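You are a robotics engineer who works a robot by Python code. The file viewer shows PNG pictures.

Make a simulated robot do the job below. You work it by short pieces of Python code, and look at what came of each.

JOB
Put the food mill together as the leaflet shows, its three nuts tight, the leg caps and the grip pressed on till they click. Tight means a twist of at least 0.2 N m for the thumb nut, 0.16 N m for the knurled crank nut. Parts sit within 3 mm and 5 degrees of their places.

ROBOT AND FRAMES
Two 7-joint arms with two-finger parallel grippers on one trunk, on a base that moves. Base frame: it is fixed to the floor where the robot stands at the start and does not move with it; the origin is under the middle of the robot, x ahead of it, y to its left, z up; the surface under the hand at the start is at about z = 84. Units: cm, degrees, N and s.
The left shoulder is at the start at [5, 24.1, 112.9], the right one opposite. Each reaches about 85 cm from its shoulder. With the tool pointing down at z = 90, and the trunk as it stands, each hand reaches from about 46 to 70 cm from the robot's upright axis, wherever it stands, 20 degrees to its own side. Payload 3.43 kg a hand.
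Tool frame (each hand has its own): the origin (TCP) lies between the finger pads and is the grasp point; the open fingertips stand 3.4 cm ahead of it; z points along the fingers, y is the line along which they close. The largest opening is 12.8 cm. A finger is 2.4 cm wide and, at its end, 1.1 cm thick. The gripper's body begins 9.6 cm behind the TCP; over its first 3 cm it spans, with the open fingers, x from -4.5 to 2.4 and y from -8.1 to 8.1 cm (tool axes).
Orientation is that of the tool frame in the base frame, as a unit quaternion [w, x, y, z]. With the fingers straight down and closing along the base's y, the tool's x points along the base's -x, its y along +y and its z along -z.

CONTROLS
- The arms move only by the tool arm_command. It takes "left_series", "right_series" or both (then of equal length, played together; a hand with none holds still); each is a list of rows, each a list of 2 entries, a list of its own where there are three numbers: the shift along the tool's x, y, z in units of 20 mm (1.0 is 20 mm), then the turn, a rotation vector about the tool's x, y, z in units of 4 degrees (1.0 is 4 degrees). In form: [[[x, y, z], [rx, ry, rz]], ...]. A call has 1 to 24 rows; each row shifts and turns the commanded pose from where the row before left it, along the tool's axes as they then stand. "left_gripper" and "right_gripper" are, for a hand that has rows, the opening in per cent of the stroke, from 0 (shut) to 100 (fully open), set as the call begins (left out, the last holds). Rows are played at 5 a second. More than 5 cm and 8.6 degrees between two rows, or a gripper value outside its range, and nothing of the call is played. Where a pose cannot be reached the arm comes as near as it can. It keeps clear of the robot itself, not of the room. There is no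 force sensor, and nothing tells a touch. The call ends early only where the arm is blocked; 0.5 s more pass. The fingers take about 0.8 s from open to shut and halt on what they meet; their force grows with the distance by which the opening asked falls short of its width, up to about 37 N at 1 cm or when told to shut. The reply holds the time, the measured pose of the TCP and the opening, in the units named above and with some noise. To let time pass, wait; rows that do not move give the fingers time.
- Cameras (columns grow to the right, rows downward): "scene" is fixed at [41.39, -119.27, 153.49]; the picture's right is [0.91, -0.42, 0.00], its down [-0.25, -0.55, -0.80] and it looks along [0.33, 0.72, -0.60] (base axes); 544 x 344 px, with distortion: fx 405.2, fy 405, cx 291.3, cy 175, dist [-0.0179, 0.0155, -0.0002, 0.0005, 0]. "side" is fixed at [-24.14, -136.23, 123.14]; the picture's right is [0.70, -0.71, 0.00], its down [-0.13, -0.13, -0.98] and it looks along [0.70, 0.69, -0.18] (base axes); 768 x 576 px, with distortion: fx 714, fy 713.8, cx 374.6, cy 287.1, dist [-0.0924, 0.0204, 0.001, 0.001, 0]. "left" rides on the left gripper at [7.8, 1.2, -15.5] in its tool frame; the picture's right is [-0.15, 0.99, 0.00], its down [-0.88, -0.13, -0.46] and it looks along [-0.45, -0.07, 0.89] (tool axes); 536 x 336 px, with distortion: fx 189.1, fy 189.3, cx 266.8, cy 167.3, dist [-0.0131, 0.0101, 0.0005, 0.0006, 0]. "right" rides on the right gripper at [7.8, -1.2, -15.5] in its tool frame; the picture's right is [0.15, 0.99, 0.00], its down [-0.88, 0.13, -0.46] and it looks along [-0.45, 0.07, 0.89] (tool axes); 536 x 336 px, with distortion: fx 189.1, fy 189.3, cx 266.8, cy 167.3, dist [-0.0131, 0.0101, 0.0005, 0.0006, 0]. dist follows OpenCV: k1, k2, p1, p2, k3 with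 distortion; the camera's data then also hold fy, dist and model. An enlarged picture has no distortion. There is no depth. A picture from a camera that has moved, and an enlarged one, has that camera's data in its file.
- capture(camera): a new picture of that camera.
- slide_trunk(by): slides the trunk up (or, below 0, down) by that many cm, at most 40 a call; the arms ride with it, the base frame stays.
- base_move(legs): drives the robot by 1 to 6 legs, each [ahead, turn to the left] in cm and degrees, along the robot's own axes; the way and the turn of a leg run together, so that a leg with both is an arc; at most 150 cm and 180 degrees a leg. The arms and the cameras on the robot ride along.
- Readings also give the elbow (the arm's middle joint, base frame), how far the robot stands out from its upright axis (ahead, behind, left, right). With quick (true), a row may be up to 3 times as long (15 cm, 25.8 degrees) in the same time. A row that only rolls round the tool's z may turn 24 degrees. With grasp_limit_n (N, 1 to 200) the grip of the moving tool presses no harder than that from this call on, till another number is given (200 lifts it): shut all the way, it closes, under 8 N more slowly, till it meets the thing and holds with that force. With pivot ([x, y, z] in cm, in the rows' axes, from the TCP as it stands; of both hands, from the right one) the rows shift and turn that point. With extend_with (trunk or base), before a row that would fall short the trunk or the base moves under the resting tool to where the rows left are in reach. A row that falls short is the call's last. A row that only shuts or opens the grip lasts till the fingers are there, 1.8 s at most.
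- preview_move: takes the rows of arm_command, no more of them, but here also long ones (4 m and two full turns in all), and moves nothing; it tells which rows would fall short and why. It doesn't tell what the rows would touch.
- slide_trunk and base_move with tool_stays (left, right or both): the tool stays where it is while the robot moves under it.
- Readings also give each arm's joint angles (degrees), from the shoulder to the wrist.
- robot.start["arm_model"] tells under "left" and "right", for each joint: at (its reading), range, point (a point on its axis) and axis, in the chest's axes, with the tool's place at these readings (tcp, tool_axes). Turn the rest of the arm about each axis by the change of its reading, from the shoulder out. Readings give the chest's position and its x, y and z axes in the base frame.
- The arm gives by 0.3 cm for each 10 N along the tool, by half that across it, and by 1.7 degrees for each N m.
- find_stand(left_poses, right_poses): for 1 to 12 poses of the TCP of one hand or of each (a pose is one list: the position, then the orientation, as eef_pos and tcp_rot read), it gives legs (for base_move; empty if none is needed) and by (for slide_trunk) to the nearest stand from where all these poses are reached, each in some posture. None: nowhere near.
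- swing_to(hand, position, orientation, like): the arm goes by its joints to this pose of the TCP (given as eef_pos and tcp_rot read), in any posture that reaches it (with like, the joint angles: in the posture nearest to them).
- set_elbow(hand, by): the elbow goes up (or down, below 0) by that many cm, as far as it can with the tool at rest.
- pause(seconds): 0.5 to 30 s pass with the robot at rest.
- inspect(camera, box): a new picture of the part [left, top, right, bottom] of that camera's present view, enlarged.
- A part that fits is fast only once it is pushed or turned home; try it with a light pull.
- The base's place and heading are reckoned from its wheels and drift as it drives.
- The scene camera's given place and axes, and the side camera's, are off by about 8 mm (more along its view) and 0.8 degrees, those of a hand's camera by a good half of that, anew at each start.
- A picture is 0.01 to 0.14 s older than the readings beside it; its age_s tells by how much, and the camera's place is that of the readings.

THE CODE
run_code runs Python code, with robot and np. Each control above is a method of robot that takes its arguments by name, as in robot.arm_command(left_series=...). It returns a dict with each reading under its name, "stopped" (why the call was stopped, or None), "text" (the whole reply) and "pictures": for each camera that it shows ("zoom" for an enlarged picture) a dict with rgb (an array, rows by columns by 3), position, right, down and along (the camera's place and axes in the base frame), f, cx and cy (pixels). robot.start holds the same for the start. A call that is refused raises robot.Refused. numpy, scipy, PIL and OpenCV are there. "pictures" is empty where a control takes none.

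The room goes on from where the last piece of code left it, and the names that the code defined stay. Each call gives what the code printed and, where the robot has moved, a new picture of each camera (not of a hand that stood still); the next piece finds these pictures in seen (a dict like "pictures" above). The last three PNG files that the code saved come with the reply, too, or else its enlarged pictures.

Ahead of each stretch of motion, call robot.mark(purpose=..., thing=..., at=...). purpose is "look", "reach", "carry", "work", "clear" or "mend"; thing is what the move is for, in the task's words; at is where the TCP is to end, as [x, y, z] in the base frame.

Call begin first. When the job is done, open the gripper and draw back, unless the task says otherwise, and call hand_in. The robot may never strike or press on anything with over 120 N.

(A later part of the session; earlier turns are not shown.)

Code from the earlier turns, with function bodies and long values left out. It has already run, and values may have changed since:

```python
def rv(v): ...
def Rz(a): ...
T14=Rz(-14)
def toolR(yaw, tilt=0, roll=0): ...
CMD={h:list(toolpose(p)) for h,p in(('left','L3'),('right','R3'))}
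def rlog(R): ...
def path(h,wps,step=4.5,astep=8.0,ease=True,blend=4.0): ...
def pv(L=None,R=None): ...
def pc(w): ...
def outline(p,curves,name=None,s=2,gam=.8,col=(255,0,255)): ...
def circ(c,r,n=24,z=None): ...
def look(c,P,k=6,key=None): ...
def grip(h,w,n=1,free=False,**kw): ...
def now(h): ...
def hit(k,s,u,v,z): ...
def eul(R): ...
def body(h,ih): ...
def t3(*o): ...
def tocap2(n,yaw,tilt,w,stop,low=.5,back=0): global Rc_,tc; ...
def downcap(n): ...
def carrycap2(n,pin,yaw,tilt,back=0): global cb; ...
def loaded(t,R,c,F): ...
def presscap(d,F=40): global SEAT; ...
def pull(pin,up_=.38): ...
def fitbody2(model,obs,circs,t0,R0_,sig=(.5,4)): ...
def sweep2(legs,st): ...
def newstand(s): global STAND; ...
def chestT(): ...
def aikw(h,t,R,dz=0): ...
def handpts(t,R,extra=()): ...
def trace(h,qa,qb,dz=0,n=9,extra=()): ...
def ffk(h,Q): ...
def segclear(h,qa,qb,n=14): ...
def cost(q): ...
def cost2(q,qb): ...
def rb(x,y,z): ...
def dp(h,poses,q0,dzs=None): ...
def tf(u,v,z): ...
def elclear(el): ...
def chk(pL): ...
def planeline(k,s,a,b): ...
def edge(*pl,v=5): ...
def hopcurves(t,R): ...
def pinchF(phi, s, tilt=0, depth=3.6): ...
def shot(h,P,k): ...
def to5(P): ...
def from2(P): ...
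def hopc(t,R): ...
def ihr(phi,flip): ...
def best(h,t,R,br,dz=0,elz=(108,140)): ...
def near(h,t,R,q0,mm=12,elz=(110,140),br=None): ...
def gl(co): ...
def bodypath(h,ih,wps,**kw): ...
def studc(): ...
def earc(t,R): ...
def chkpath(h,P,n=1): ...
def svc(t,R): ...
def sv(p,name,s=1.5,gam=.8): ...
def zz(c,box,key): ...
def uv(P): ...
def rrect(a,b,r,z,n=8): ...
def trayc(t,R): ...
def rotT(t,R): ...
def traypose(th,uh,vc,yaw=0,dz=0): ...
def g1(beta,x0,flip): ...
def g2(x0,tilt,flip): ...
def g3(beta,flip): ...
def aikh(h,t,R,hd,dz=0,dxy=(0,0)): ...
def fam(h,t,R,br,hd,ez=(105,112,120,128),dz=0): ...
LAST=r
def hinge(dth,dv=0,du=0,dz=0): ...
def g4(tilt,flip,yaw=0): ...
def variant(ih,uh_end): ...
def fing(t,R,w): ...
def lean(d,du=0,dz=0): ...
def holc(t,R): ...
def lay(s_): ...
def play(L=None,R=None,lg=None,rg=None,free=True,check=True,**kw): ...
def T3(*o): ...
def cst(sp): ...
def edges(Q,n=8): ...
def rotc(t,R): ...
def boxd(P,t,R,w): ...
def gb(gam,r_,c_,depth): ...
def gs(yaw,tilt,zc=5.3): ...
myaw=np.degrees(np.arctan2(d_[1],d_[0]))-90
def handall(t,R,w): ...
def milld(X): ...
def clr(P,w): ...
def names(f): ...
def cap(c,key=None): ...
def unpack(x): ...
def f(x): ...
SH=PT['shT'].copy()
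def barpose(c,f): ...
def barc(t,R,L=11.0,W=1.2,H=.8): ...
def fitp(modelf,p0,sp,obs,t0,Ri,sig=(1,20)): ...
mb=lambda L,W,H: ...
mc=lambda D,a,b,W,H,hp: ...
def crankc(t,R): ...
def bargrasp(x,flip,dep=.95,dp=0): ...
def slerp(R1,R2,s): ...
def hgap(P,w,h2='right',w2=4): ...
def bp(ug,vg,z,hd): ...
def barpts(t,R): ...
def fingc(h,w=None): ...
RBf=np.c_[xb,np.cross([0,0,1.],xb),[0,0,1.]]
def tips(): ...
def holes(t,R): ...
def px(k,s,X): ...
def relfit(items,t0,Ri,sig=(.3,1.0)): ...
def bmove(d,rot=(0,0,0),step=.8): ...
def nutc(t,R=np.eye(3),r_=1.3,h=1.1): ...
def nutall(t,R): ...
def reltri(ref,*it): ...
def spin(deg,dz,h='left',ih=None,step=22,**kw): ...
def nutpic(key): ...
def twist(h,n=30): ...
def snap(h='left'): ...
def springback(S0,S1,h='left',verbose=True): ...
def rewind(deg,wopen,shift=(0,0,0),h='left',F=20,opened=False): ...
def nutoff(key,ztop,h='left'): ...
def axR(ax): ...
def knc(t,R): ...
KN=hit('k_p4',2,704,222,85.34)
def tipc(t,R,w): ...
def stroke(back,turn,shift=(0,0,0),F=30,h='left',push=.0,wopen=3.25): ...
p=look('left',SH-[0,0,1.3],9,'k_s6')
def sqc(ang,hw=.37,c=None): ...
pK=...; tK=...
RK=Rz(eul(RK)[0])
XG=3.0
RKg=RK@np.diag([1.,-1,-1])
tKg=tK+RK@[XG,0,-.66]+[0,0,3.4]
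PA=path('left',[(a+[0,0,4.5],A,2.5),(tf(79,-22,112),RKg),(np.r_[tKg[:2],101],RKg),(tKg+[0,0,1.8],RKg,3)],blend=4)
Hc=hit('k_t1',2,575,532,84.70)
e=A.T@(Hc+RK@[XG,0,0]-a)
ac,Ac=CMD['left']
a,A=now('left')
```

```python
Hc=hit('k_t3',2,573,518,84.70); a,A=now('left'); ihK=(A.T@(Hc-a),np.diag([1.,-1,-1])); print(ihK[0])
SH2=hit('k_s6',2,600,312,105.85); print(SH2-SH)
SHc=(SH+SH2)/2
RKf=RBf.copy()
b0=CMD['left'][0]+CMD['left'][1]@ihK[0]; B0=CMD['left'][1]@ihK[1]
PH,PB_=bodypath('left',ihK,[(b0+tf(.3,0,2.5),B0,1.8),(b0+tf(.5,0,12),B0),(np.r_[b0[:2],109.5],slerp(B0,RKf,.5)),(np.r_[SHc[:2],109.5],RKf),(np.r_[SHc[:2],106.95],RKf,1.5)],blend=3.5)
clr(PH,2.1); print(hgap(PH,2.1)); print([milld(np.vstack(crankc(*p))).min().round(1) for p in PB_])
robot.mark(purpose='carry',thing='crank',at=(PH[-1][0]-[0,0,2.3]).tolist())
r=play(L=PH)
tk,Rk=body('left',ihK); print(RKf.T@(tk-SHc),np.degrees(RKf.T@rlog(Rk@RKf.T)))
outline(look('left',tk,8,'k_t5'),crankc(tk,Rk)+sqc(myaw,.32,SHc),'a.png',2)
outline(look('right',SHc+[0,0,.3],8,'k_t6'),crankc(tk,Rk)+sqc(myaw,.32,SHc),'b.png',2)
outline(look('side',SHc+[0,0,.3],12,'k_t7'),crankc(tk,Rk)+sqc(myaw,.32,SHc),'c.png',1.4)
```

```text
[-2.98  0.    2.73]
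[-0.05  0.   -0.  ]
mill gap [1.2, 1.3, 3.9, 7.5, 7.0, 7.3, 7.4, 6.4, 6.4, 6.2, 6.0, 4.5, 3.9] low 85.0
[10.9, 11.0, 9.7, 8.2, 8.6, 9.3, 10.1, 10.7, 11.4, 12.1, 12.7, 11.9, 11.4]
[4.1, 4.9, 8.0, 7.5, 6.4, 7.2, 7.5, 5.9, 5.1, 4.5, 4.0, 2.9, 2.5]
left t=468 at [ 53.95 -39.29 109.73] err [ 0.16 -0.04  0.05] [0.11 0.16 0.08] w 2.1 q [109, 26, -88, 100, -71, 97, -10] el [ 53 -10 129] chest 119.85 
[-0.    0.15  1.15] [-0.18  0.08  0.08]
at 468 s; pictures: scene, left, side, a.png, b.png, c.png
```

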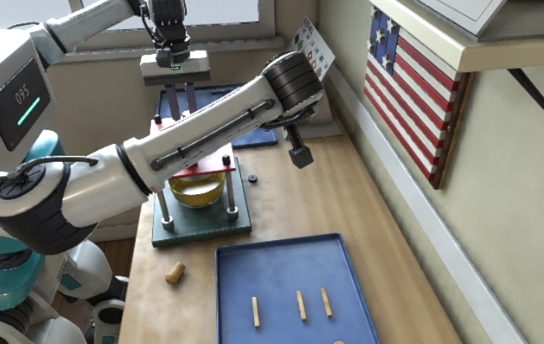

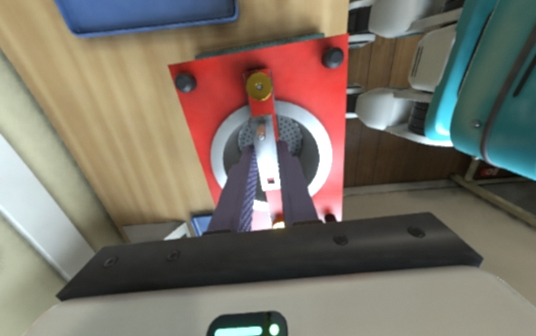

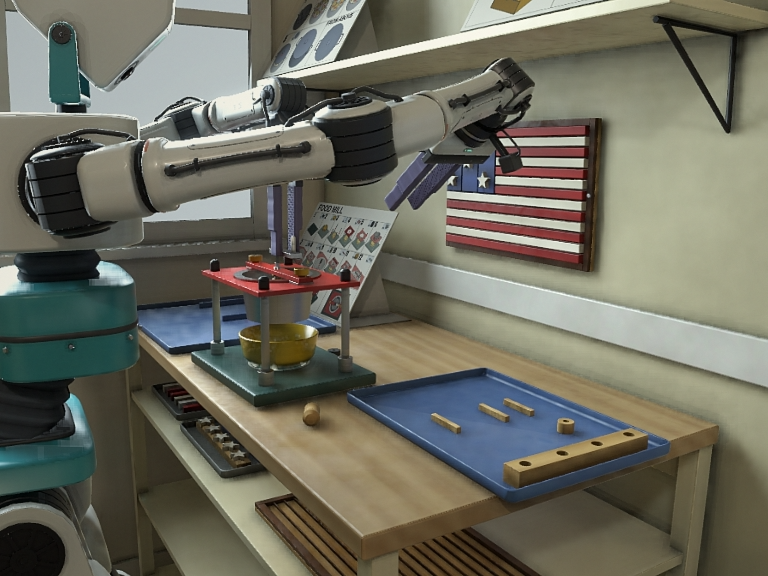

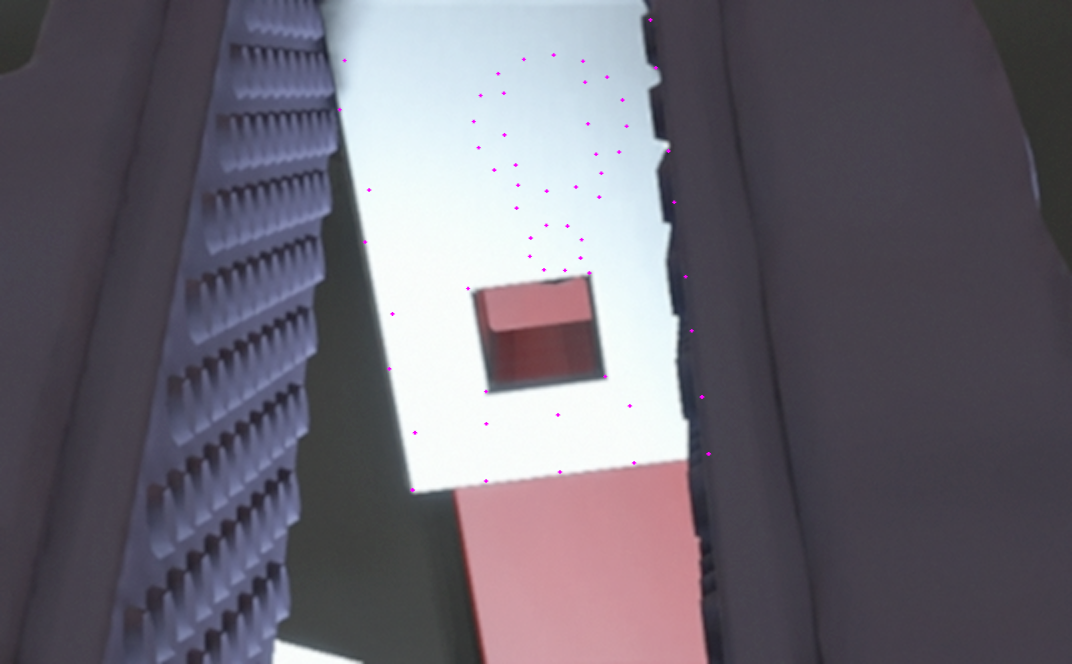

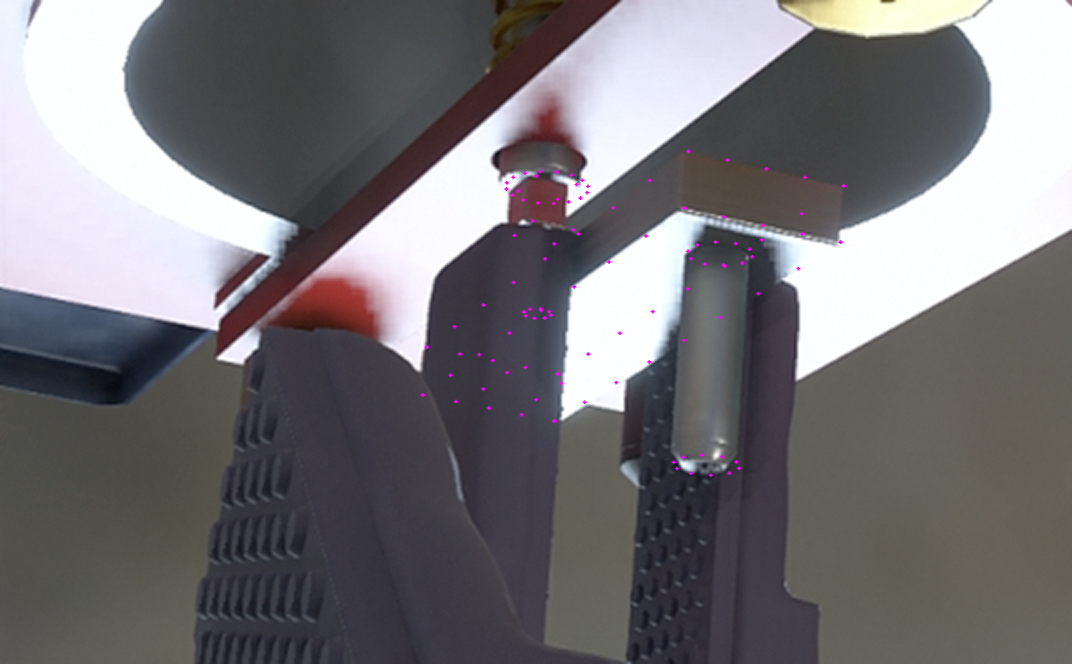

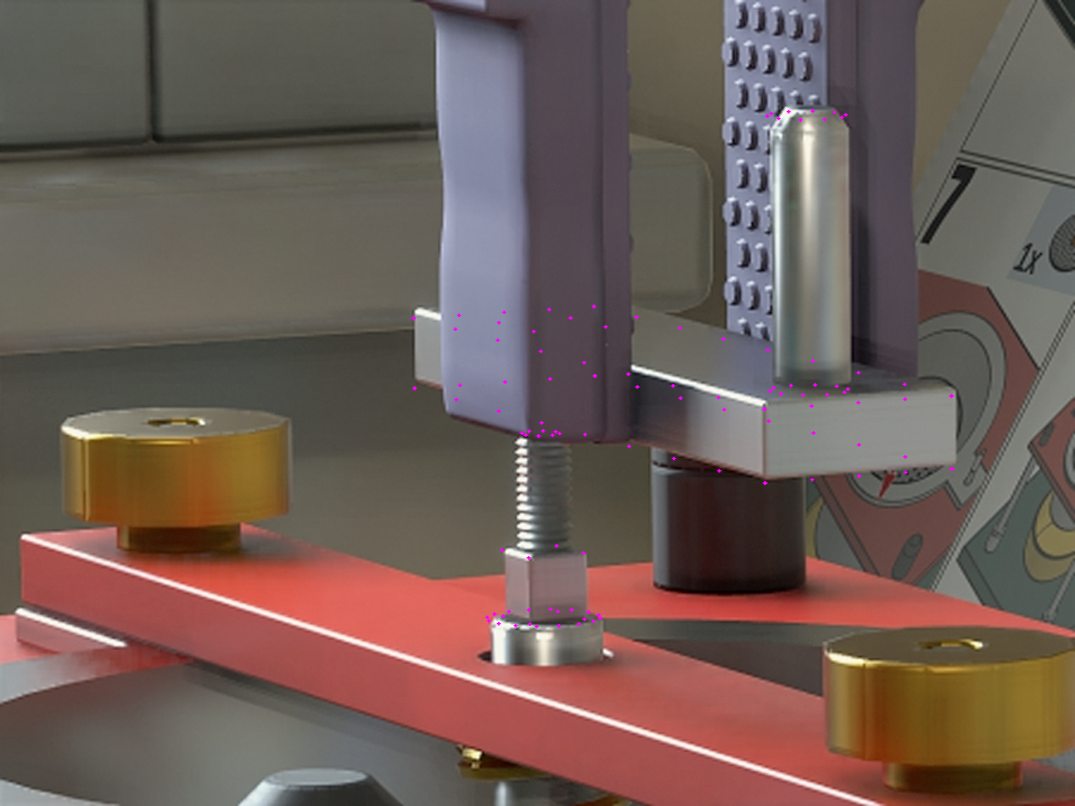

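```python
a,A=CMD['left']; s0=RKf@[0,-.1,0]
r=play(L=[(a+s0+[0,0,-.2],A),(a+s0+[0,0,-.6],A),(a+s0+[0,0,-1.0],A),(a+s0+[0,0,-1.4],A)],free=False)
tk,Rk=body('left',ihK); print(RKf.T@(tk-SHc),np.degrees(RKf.T@rlog(Rk@RKf.T)))
outline(look('left',tk,10,'k_t8'),[circ(tk,.2,10,105.85),np.array([tk+Rk@[x,y,0] for x in(-.41,.41) for y in(-.41,.41)])],'a.png',2)
outline(look('side',SHc+[0,0,.3],12,'k_t9'),crankc(tk,Rk),'c.png',1.4)
```

```text
left t=469 at [ 53.83 -39.3  108.19] err [ 0.08 -0.05 -0.11] [0.04 0.11 0.16] w 2.1 q [107, 26, -89, 101, -73, 95, -9] el [ 54  -9 129] chest 119.85 
[ 0.03  0.03 -0.39] [-0.19  0.05  0.19]
at 469 s; pictures: scene, left, side, a.png, c.png
```

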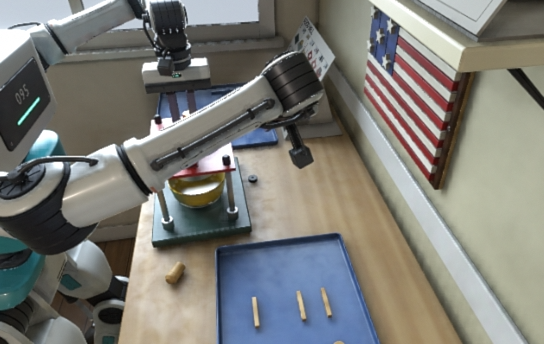

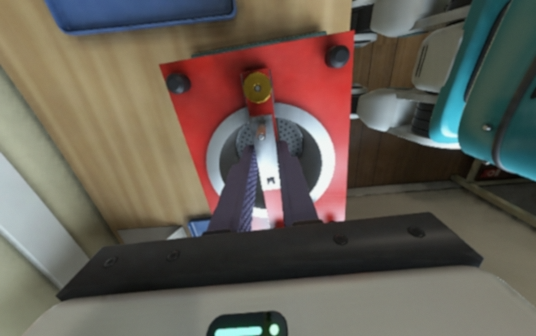

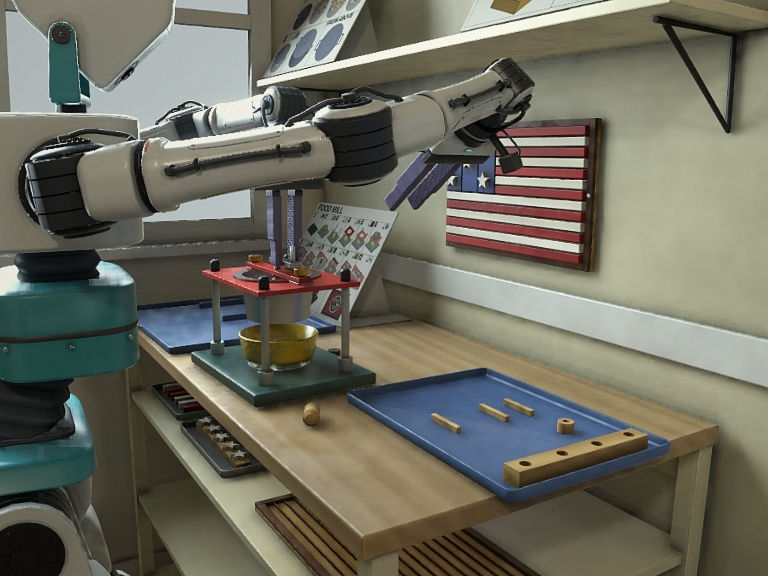

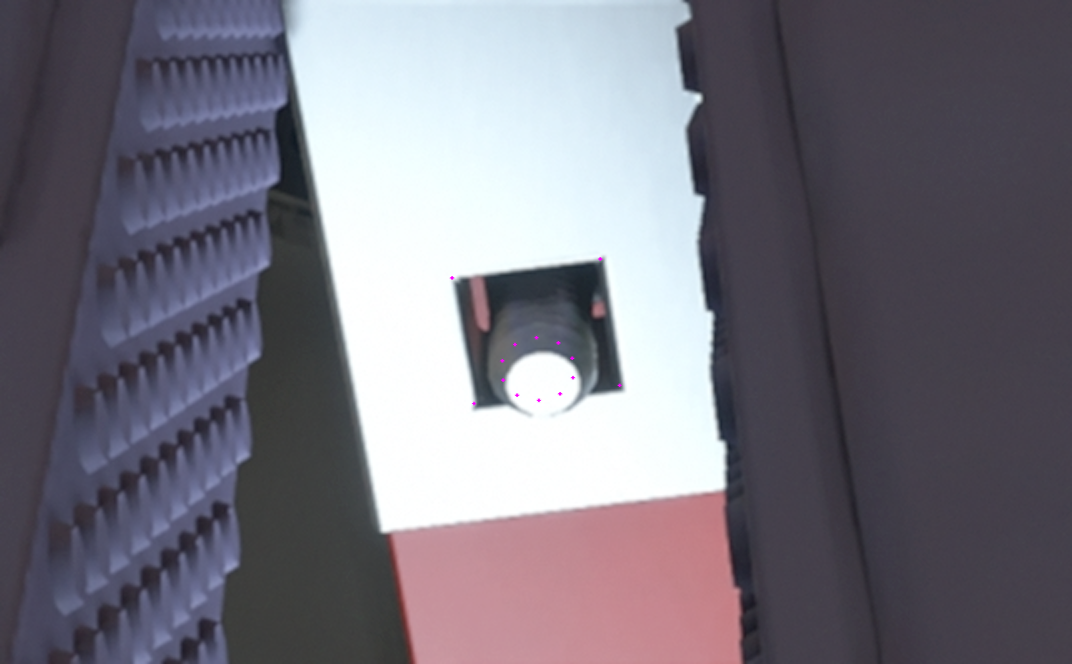

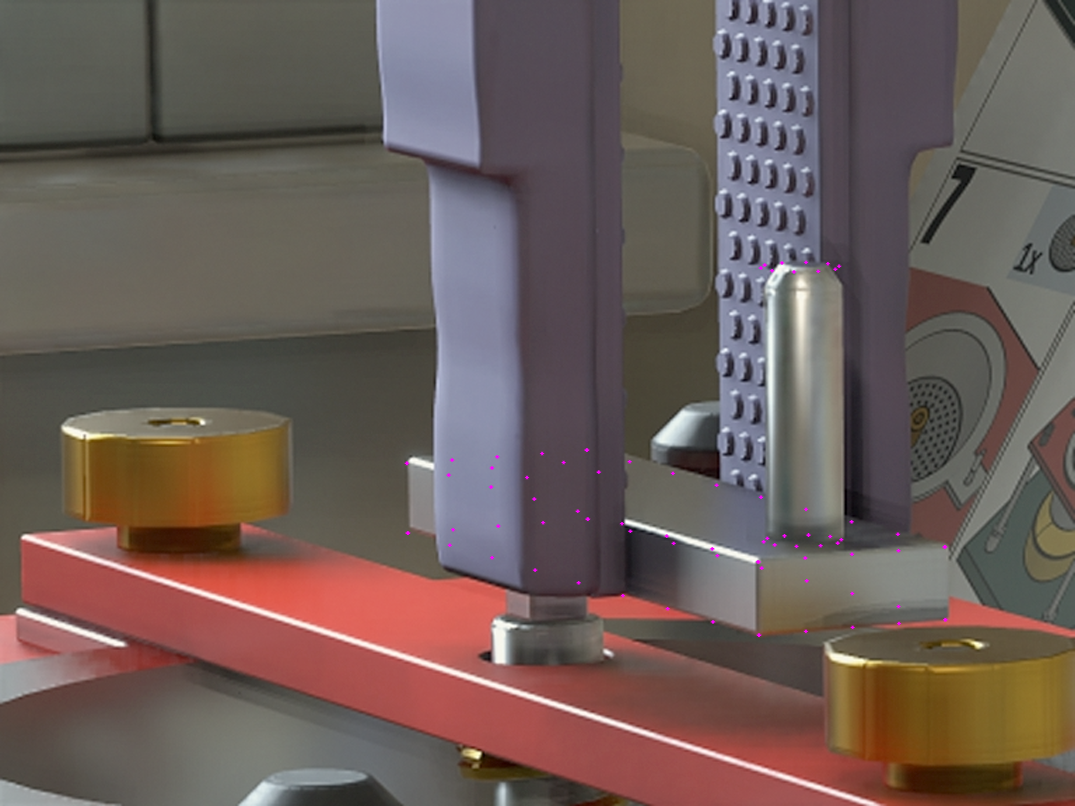

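```python
a,A=CMD['left']; s0=RKf@[-.05,-.01,0]
r=play(L=[(a+s0+[0,0,-.1],A),(a+s0+[0,0,-.35],A),(a+s0+[0,0,-.6],A),(a+s0+[0,0,-.86],A)],free=False)
tk,Rk=body('left',ihK); print(RKf.T@(tk-SHc),tk[2],np.degrees(RKf.T@rlog(Rk@RKf.T)))
outline(look('left',tk,10,'k_u1'),[circ(tk,.2,10,105.85),np.array([tk+Rk@[x,y,0] for x in(-.41,.41) for y in(-.41,.41)])],'a.png',2)
outline(look('side',SHc+[0,0,.3],12,'k_u2'),crankc(tk,Rk),'c.png',1.4)
```

```text
left t=470 at [ 53.87 -39.24 107.37] err [ 0.11 -0.04 -0.07] [0.07 0.01 0.13] w 2.1 q [107, 27, -90, 102, -74, 95, -9] el [ 54  -9 128] chest 119.85 
[-0.04  0.06 -1.2 ] 104.64762866596355 [-0.09  0.1   0.16]
at 470 s; pictures: scene, left, side, a.png, c.png
```

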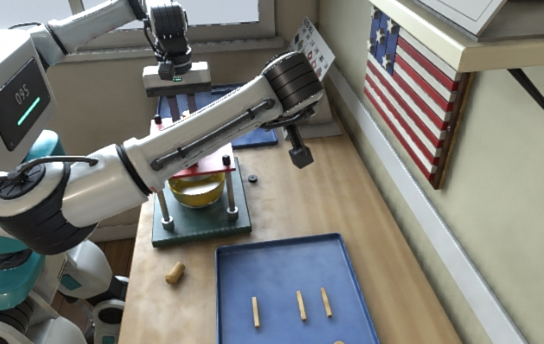

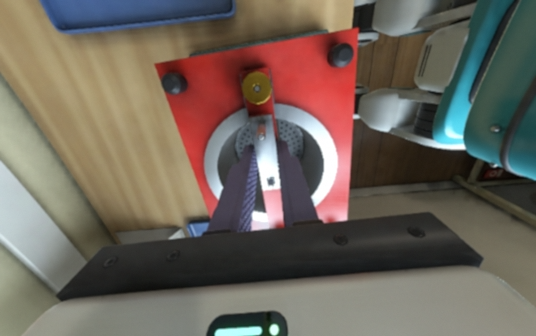

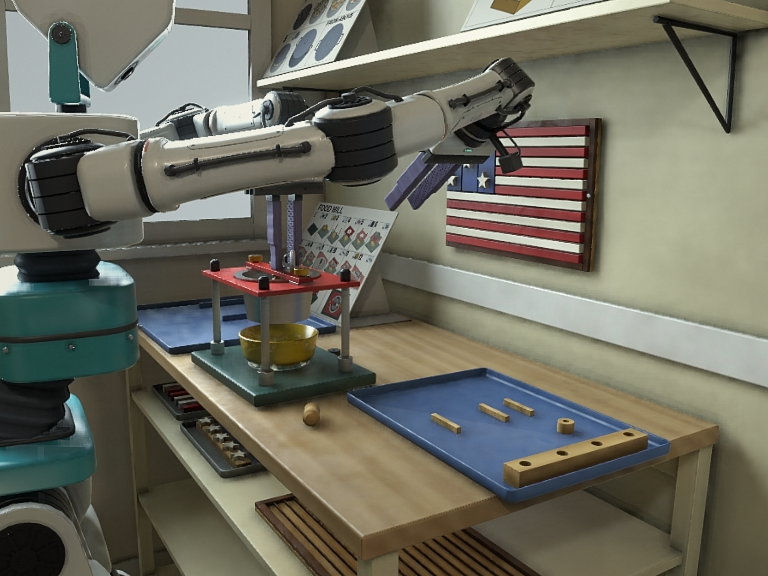

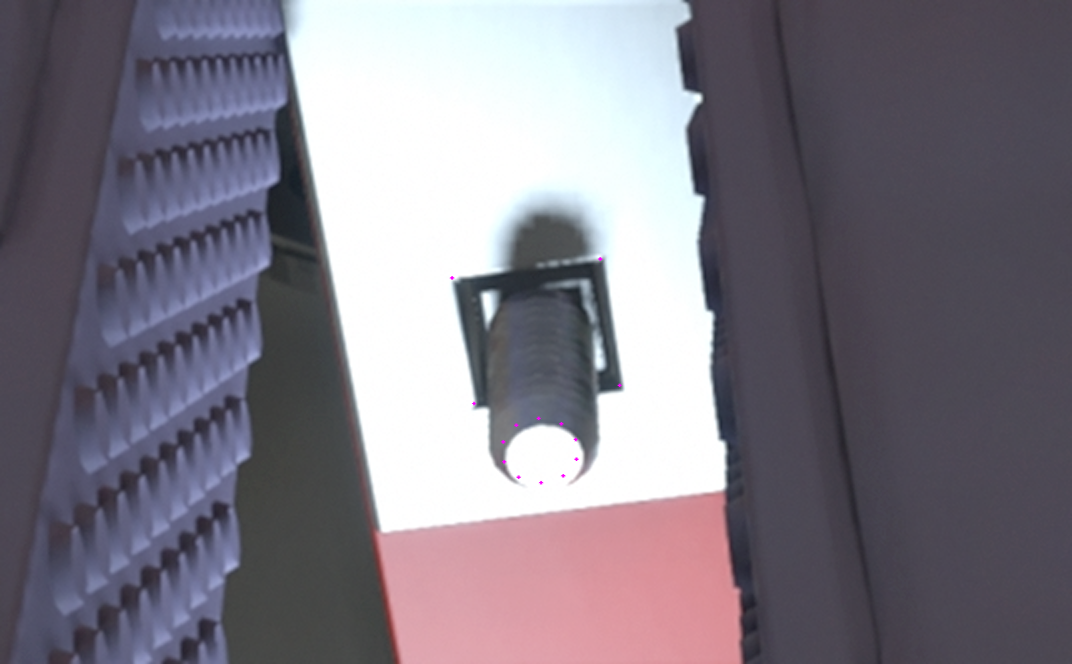

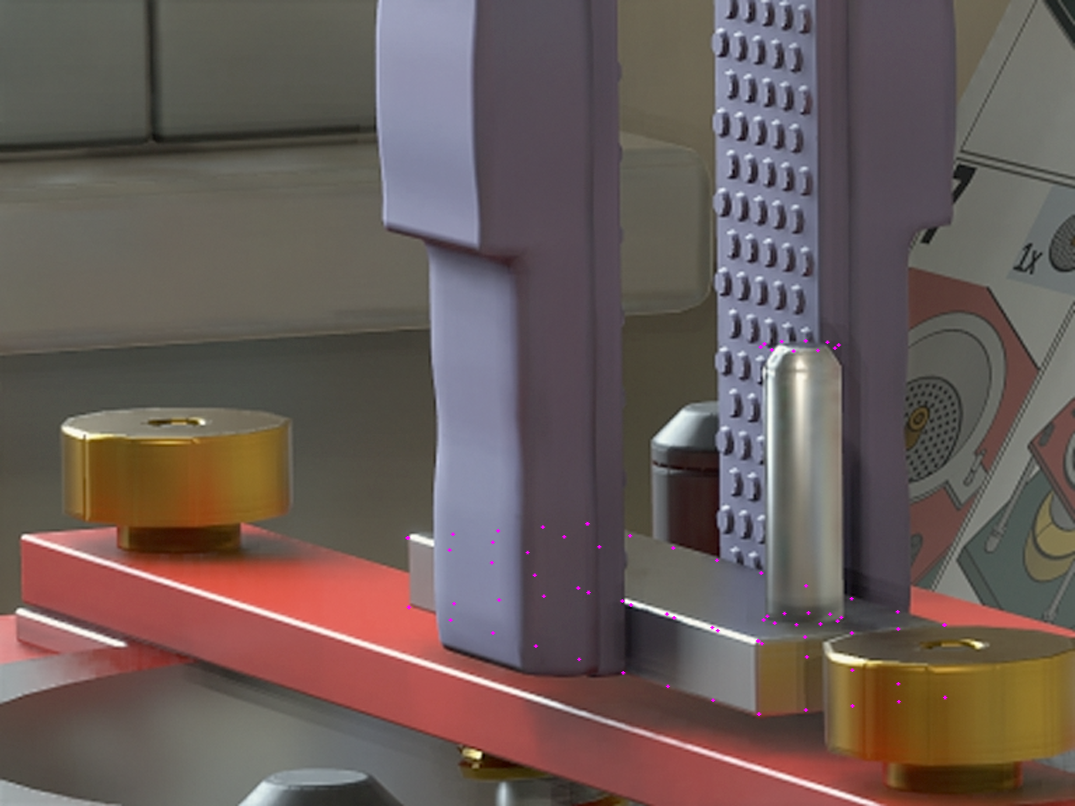

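```python
robot.mark(purpose='clear',thing='crank',at=(CMD['left'][0]+[0,0,5]).tolist())
r=grip('left',3.4)
outline(look('left',tk+Rk@[3,0,0],4,'k_u3'),crankc(tk,Rk),'a.png',2)
outline(look('side',SHc+[0,0,.3],12,'k_u4'),crankc(tk,Rk),'c.png',1.4)
sv(cap('scene','k_u5'),'b.png',2)
```

```text
left t=471 at [ 53.86 -39.24 107.36] err [ 0.1  -0.04 -0.08] [0.08 0.04 0.13] w 3.4 q [107, 27, -90, 102, -74, 95, -9] el [ 54  -9 128] chest 119.86
at 471 s; pictures: scene, left, side, a.png, c.png, b.png
```

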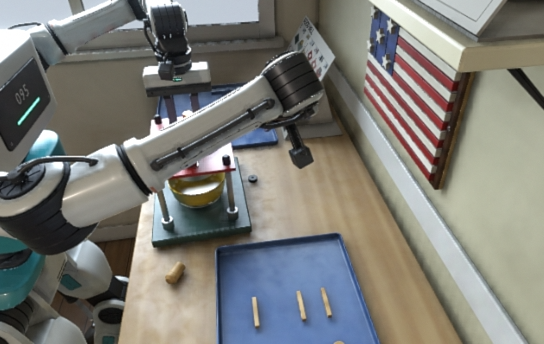

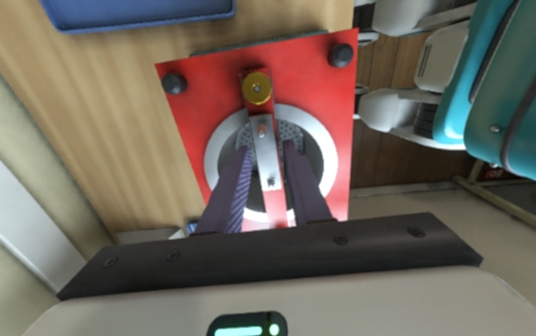

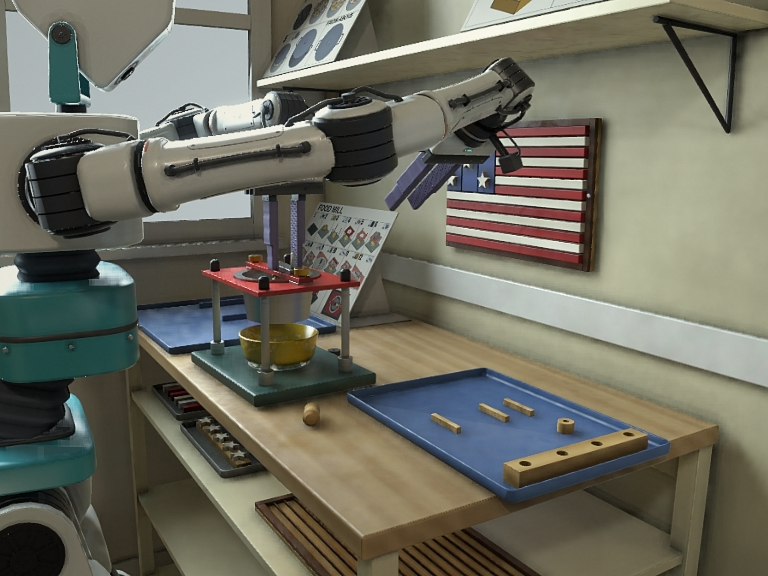

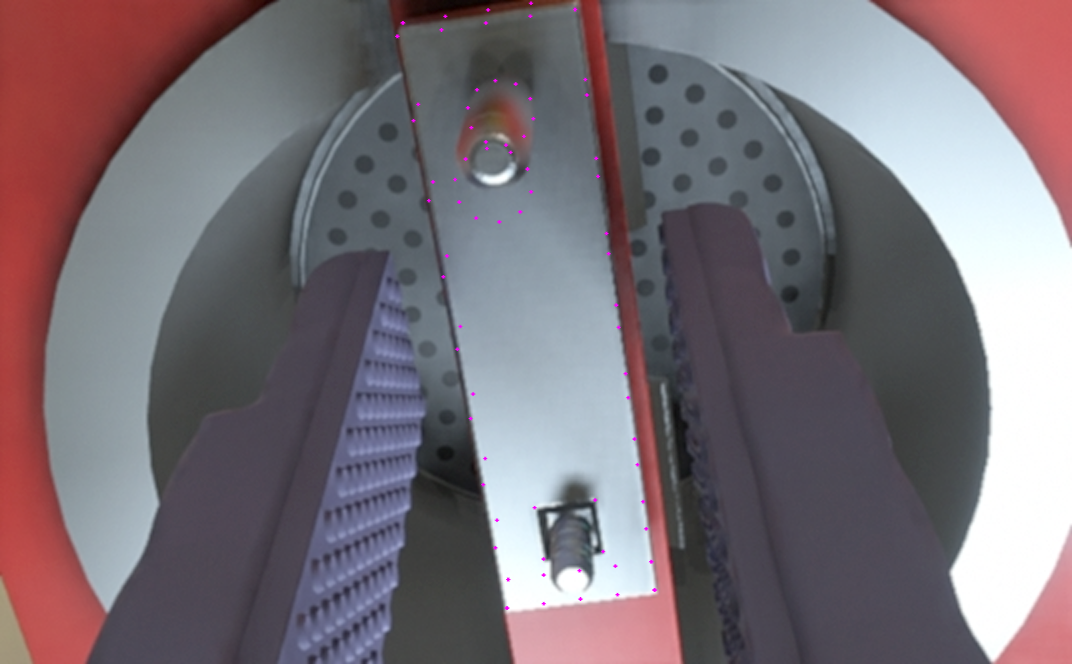

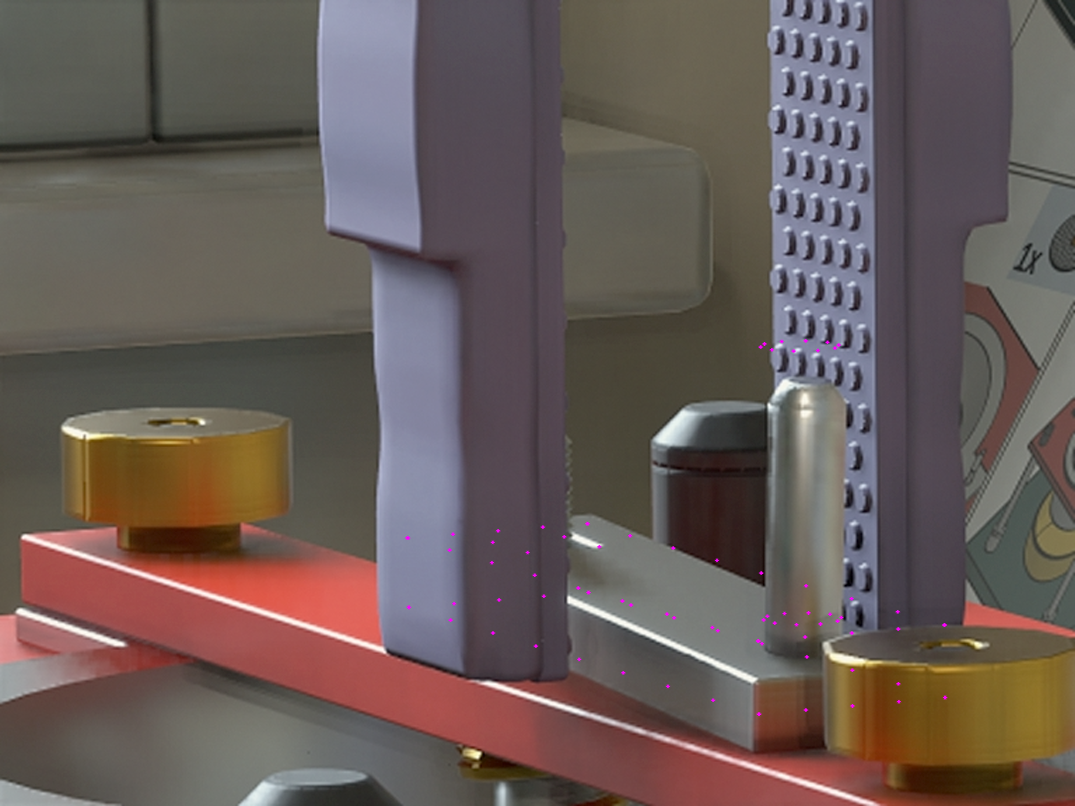

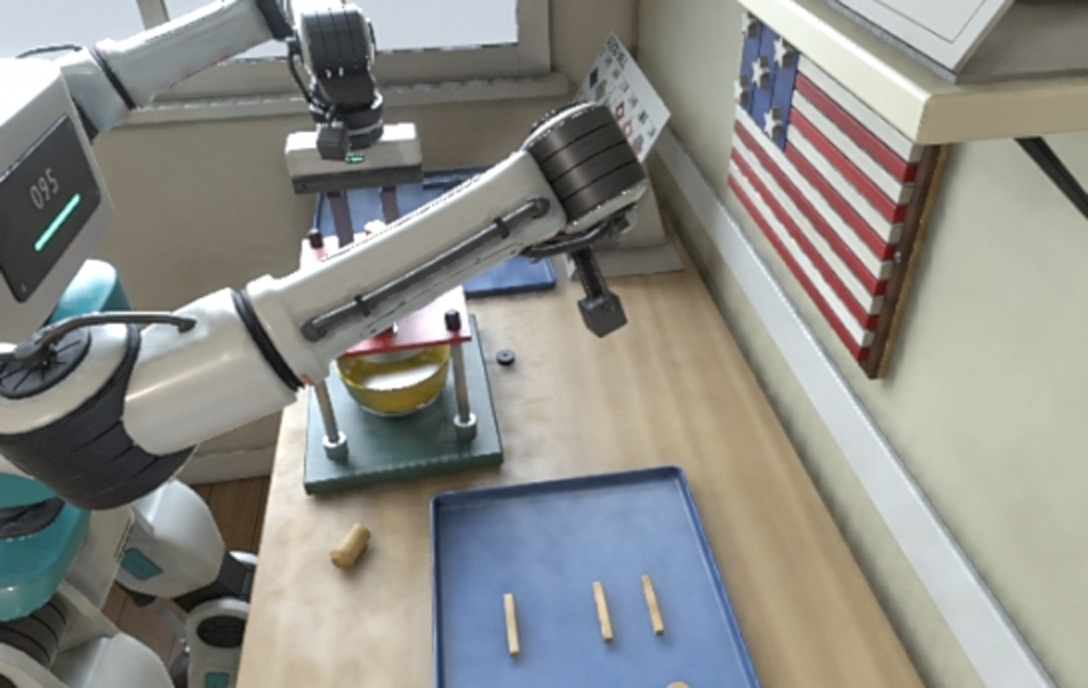

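```python
pinT=T3(('k_u3',2,493,160),('k_u4',1.4,806,383)); print('pin top',uv(pinT),RKf.T@(pinT-SHc))
def under(hd,tilt): return toolR(hd,tilt)@rv([0,0,np.pi])
print(np.round(under(86,50)-now('right')[1],2))
pinM=pinT+[0,0,-.85]
q0=np.array(LAST['right_joint angles'])
for hd in(60,70,78):
    for tl in(55,65):
        for nm,R in(('under',under(hd,tl)),('up',toolR(hd,tl))):
            t=pinM-2.6*R[:,2]; print(hd,tl,nm,best('right',t,R,-1))
GW=tf(56.2,-46.7,85.2)
sv(look('scene',GW,10,'k_v1'),'a.png',2); sv(look('side',GW,14,'k_v2'),'b.png',1.4)
```

```text
pin top [[ 61.86 -28.14 107.08]] [6.05 0.07 1.23]
[[ 0.09  1.99  0.  ]
 [ 1.28 -0.14  0.  ]
 [ 1.53 -0.    0.  ]]
60 55 under (68, [81, 45, -78, 122, 89, -44, 179], array([ 25., -85., 117.]))
60 55 up (68, [81, 45, -78, 122, 89, -44, -1], array([ 25., -85., 117.]))
60 65 under (72, [69, 49, -72, 124, 88, -35, 171], array([ 23., -86., 113.]))
60 65 up (72, [69, 49, -72, 124, 88, -35, -9], array([ 23., -86., 113.]))
70 55 under (60, [72, 41, -65, 114, 100, -55, 158], array([ 26., -84., 113.]))
70 55 up (60, [72, 41, -65, 114, 100, -55, -22], array([ 26., -84., 113.]))
70 65 under (60, [60, 43, -59, 115, 104, -48, 149], array([ 24., -84., 109.]))
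70 65 up (60, [60, 43, -59, 115, 104, -48, -31], array([ 24., -84., 109.]))
78 55 under (54, [73, 39, -66, 107, 110, -59, 145], array([ 28., -83., 113.]))
78 55 up (54, [73, 39, -66, 107, 110, -59, -35], array([ 28., -83., 113.]))
78 65 under (49, [63, 41, -60, 107, 115, -54, 136], array([ 25., -83., 110.]))
78 65 up (49, [63, 41, -60, 107, 115, -54, -44], array([ 25., -83., 110.]))
at 471 s; pictures: a.png, b.png
```

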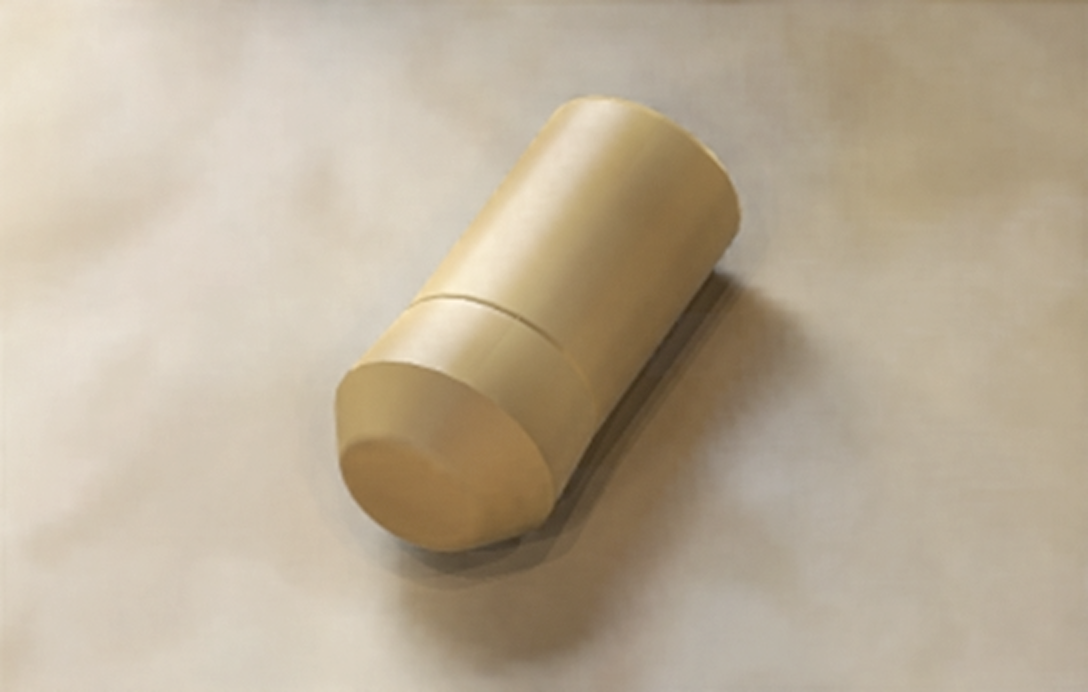

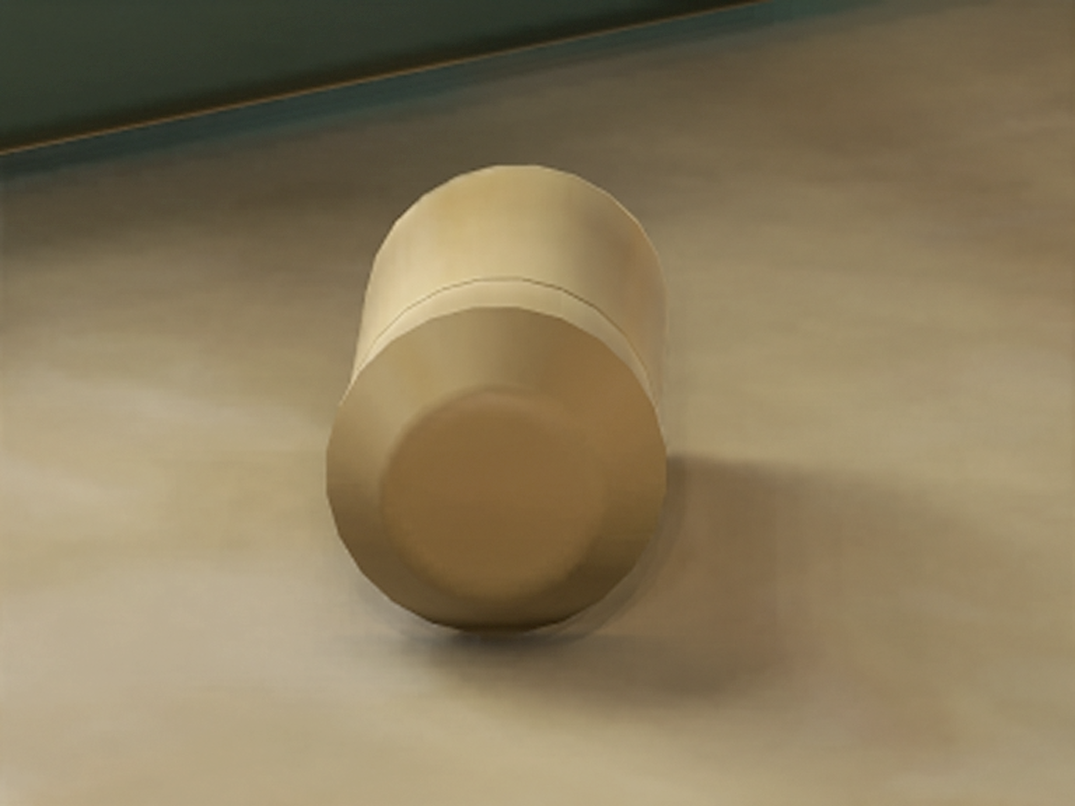

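```python
RH=toolR(myaw+90,63)
tH=pinT+[0,0,-.9]+RKf@[-.05,0,0]-2.65*RH[:,2]
RKn=toolR(168); tKn=np.r_[KN[:2],84.4+3.4]+tf(.05,0,0)
a,A=CMD['left']
PL=path('left',[(a+[0,0,5.5],A,2.5),(tf(76.5,-17,113),toolR(160)),(np.r_[(tKn+tf(.6,0,0))[:2],99],RKn),(tKn+[0,0,2.1],RKn,3)],blend=4)
PR=path('right',[(tH-9*RH[:,2]+[0,0,1],RH),(tH-2.2*RH[:,2],RH,2.5)],step=3.5)
PR=[tuple(CMD['right'])]*(len(PL)-len(PR))+PR
chkpath('left',PL,4); clr(PL,3.4); chkpath('right',PR[-8:],3); clr(PR,2.4)
print([np.linalg.norm(handall(*l,3.4)[:,None]-handall(*r_,2.4)[None],axis=2).min().round(1) for l,r_ in zip(PL,PR)])
print('sweep gap',min(np.linalg.norm(handall(np.r_[SHc[:2],108.4],toolR(y),3.4)[:,None]-handall(tH,RH,.8)[None],axis=2).min() for y in range(0,360,10)))
pv(L=PL,R=PR)
```

```text
[ 53.8 -39.2 108.8] low 105.4 ([106, 26, -87, 101, -74, 97, -8], array([ 54.,  -9., 128.]))
[ 58.7 -37.9 113. ] low 109.6 ([111, 27, -88, 90, -71, 101, 5], array([ 53.,  -9., 130.]))
[ 65.  -36.3 113. ] low 109.6 ([111, 26, -91, 77, -73, 102, 24], array([ 53.,  -9., 130.]))
[ 70.2 -34.9 107.5] low 104.1 ([105, 26, -95, 69, -78, 97, 44], array([ 54., -10., 127.]))
[ 70.  -34.6  94.2] low 90.8 ([92, 28, -97, 74, -87, 85, 51], array([ 55.,  -9., 120.]))
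[ 69.8 -34.6  89.9] low 86.5 ([87, 28, -97, 74, -90, 81, 51], array([ 55.,  -9., 118.]))
mill gap [3.0, 6.0, 7.1, 7.1, 7.2, 7.2, 7.2, 7.2, 7.2, 7.2, 7.1, 6.7, 4.7, 4.6, 4.7, 3.2, 1.8, 1.2, 0.8] low 86.5
[ 58.9 -58.  116.1] low 113.2 ([96, 39, -80, 73, 139, -80, -65], array([ 28., -83., 123.]))
[ 52.3 -52.9 112.8] low 110.1 ([91, 53, -84, 102, 142, -57, -60], array([ 22., -87., 120.]))
[ 52.2 -47.3 109. ] low 106.4 ([88, 49, -88, 107, 138, -45, -58], array([ 24., -86., 119.]))
[ 52.3 -46.5 108.4] low 105.8 ([87, 47, -88, 107, 136, -44, -57], array([ 25., -86., 119.]))
mill gap [14.0, 14.0, 14.0, 14.0, 14.0, 14.0, 14.0, 14.0, 14.0, 14.0, 12.8, 10.9, 9.2, 7.7, 7.0, 5.1, 3.1, 1.8, 1.8] low 105.5
[11.2, 13.0, 13.3, 13.8, 13.7, 13.9, 14.4, 15.0, 14.7, 14.8, 14.4, 14.4, 12.8, 12.0, 11.9, 11.3, 10.1, 9.2, 8.9]
sweep gap 1.5224345839399915
19 rows: every row is in reach
at 471 s; pictures: scene, side
```

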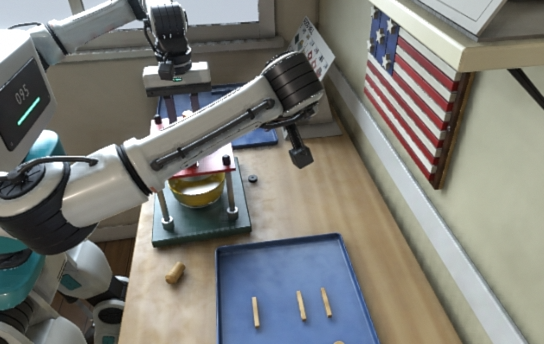

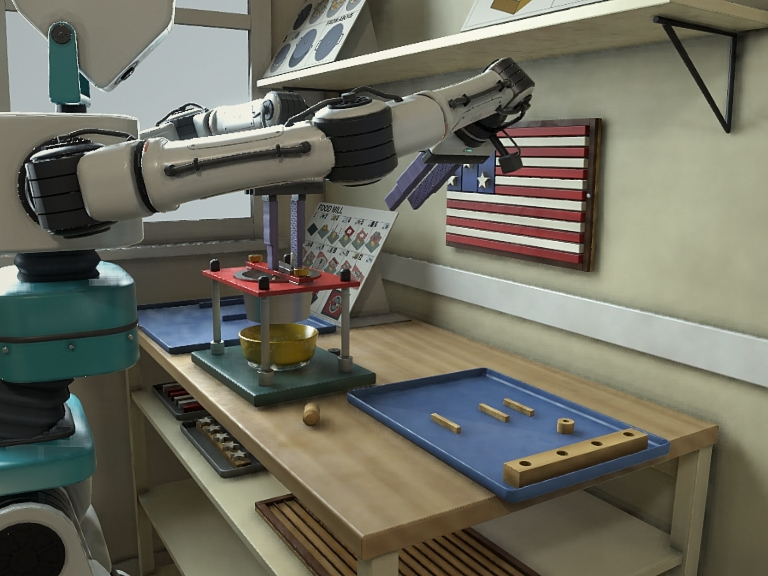

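```python
robot.mark(purpose='reach',thing='crank nut',at=tKn.tolist())
r=play(L=PL,R=PR,rg=pc(2.6))
outline(look('left',KN,5,'k_v3'),nutc(KN),'a.png',2)
def pinc(top,R=np.eye(3)): return [top+circ([0,0,0],.4,12,z)@R.T for z in(0,-2.8)]
outline(look('right',pinT+[0,0,-1],4,'k_v4'),pinc(pinT)+[tipc(tH,RH,2.6)],'b.png',2)
outline(look('side',pinT+[0,0,-1],7,'k_v5'),fingc('right')+[tipc(tH,RH,2.6)],'c.png',1.4)
```

```text
left t=476 at [ 69.93 -34.59  90.  ] err [ 0.18 -0.03  0.1 ] [0.13 0.   0.19] w 3.4 q [94, 26, -108, 73, -82, 75, 51] el [ 55  -9 121] chest 119.83 
right t=476 at [ 52.39 -46.41 108.31] err [ 0.06  0.04 -0.08] [-0.15 -0.12  0.05] w 2.61 q [84, 47, -84, 108, 132, -46, -54] el [ 25 -86 117] chest 119.83
at 475 s; pictures: scene, right, left, side, a.png, b.png, c.png
```

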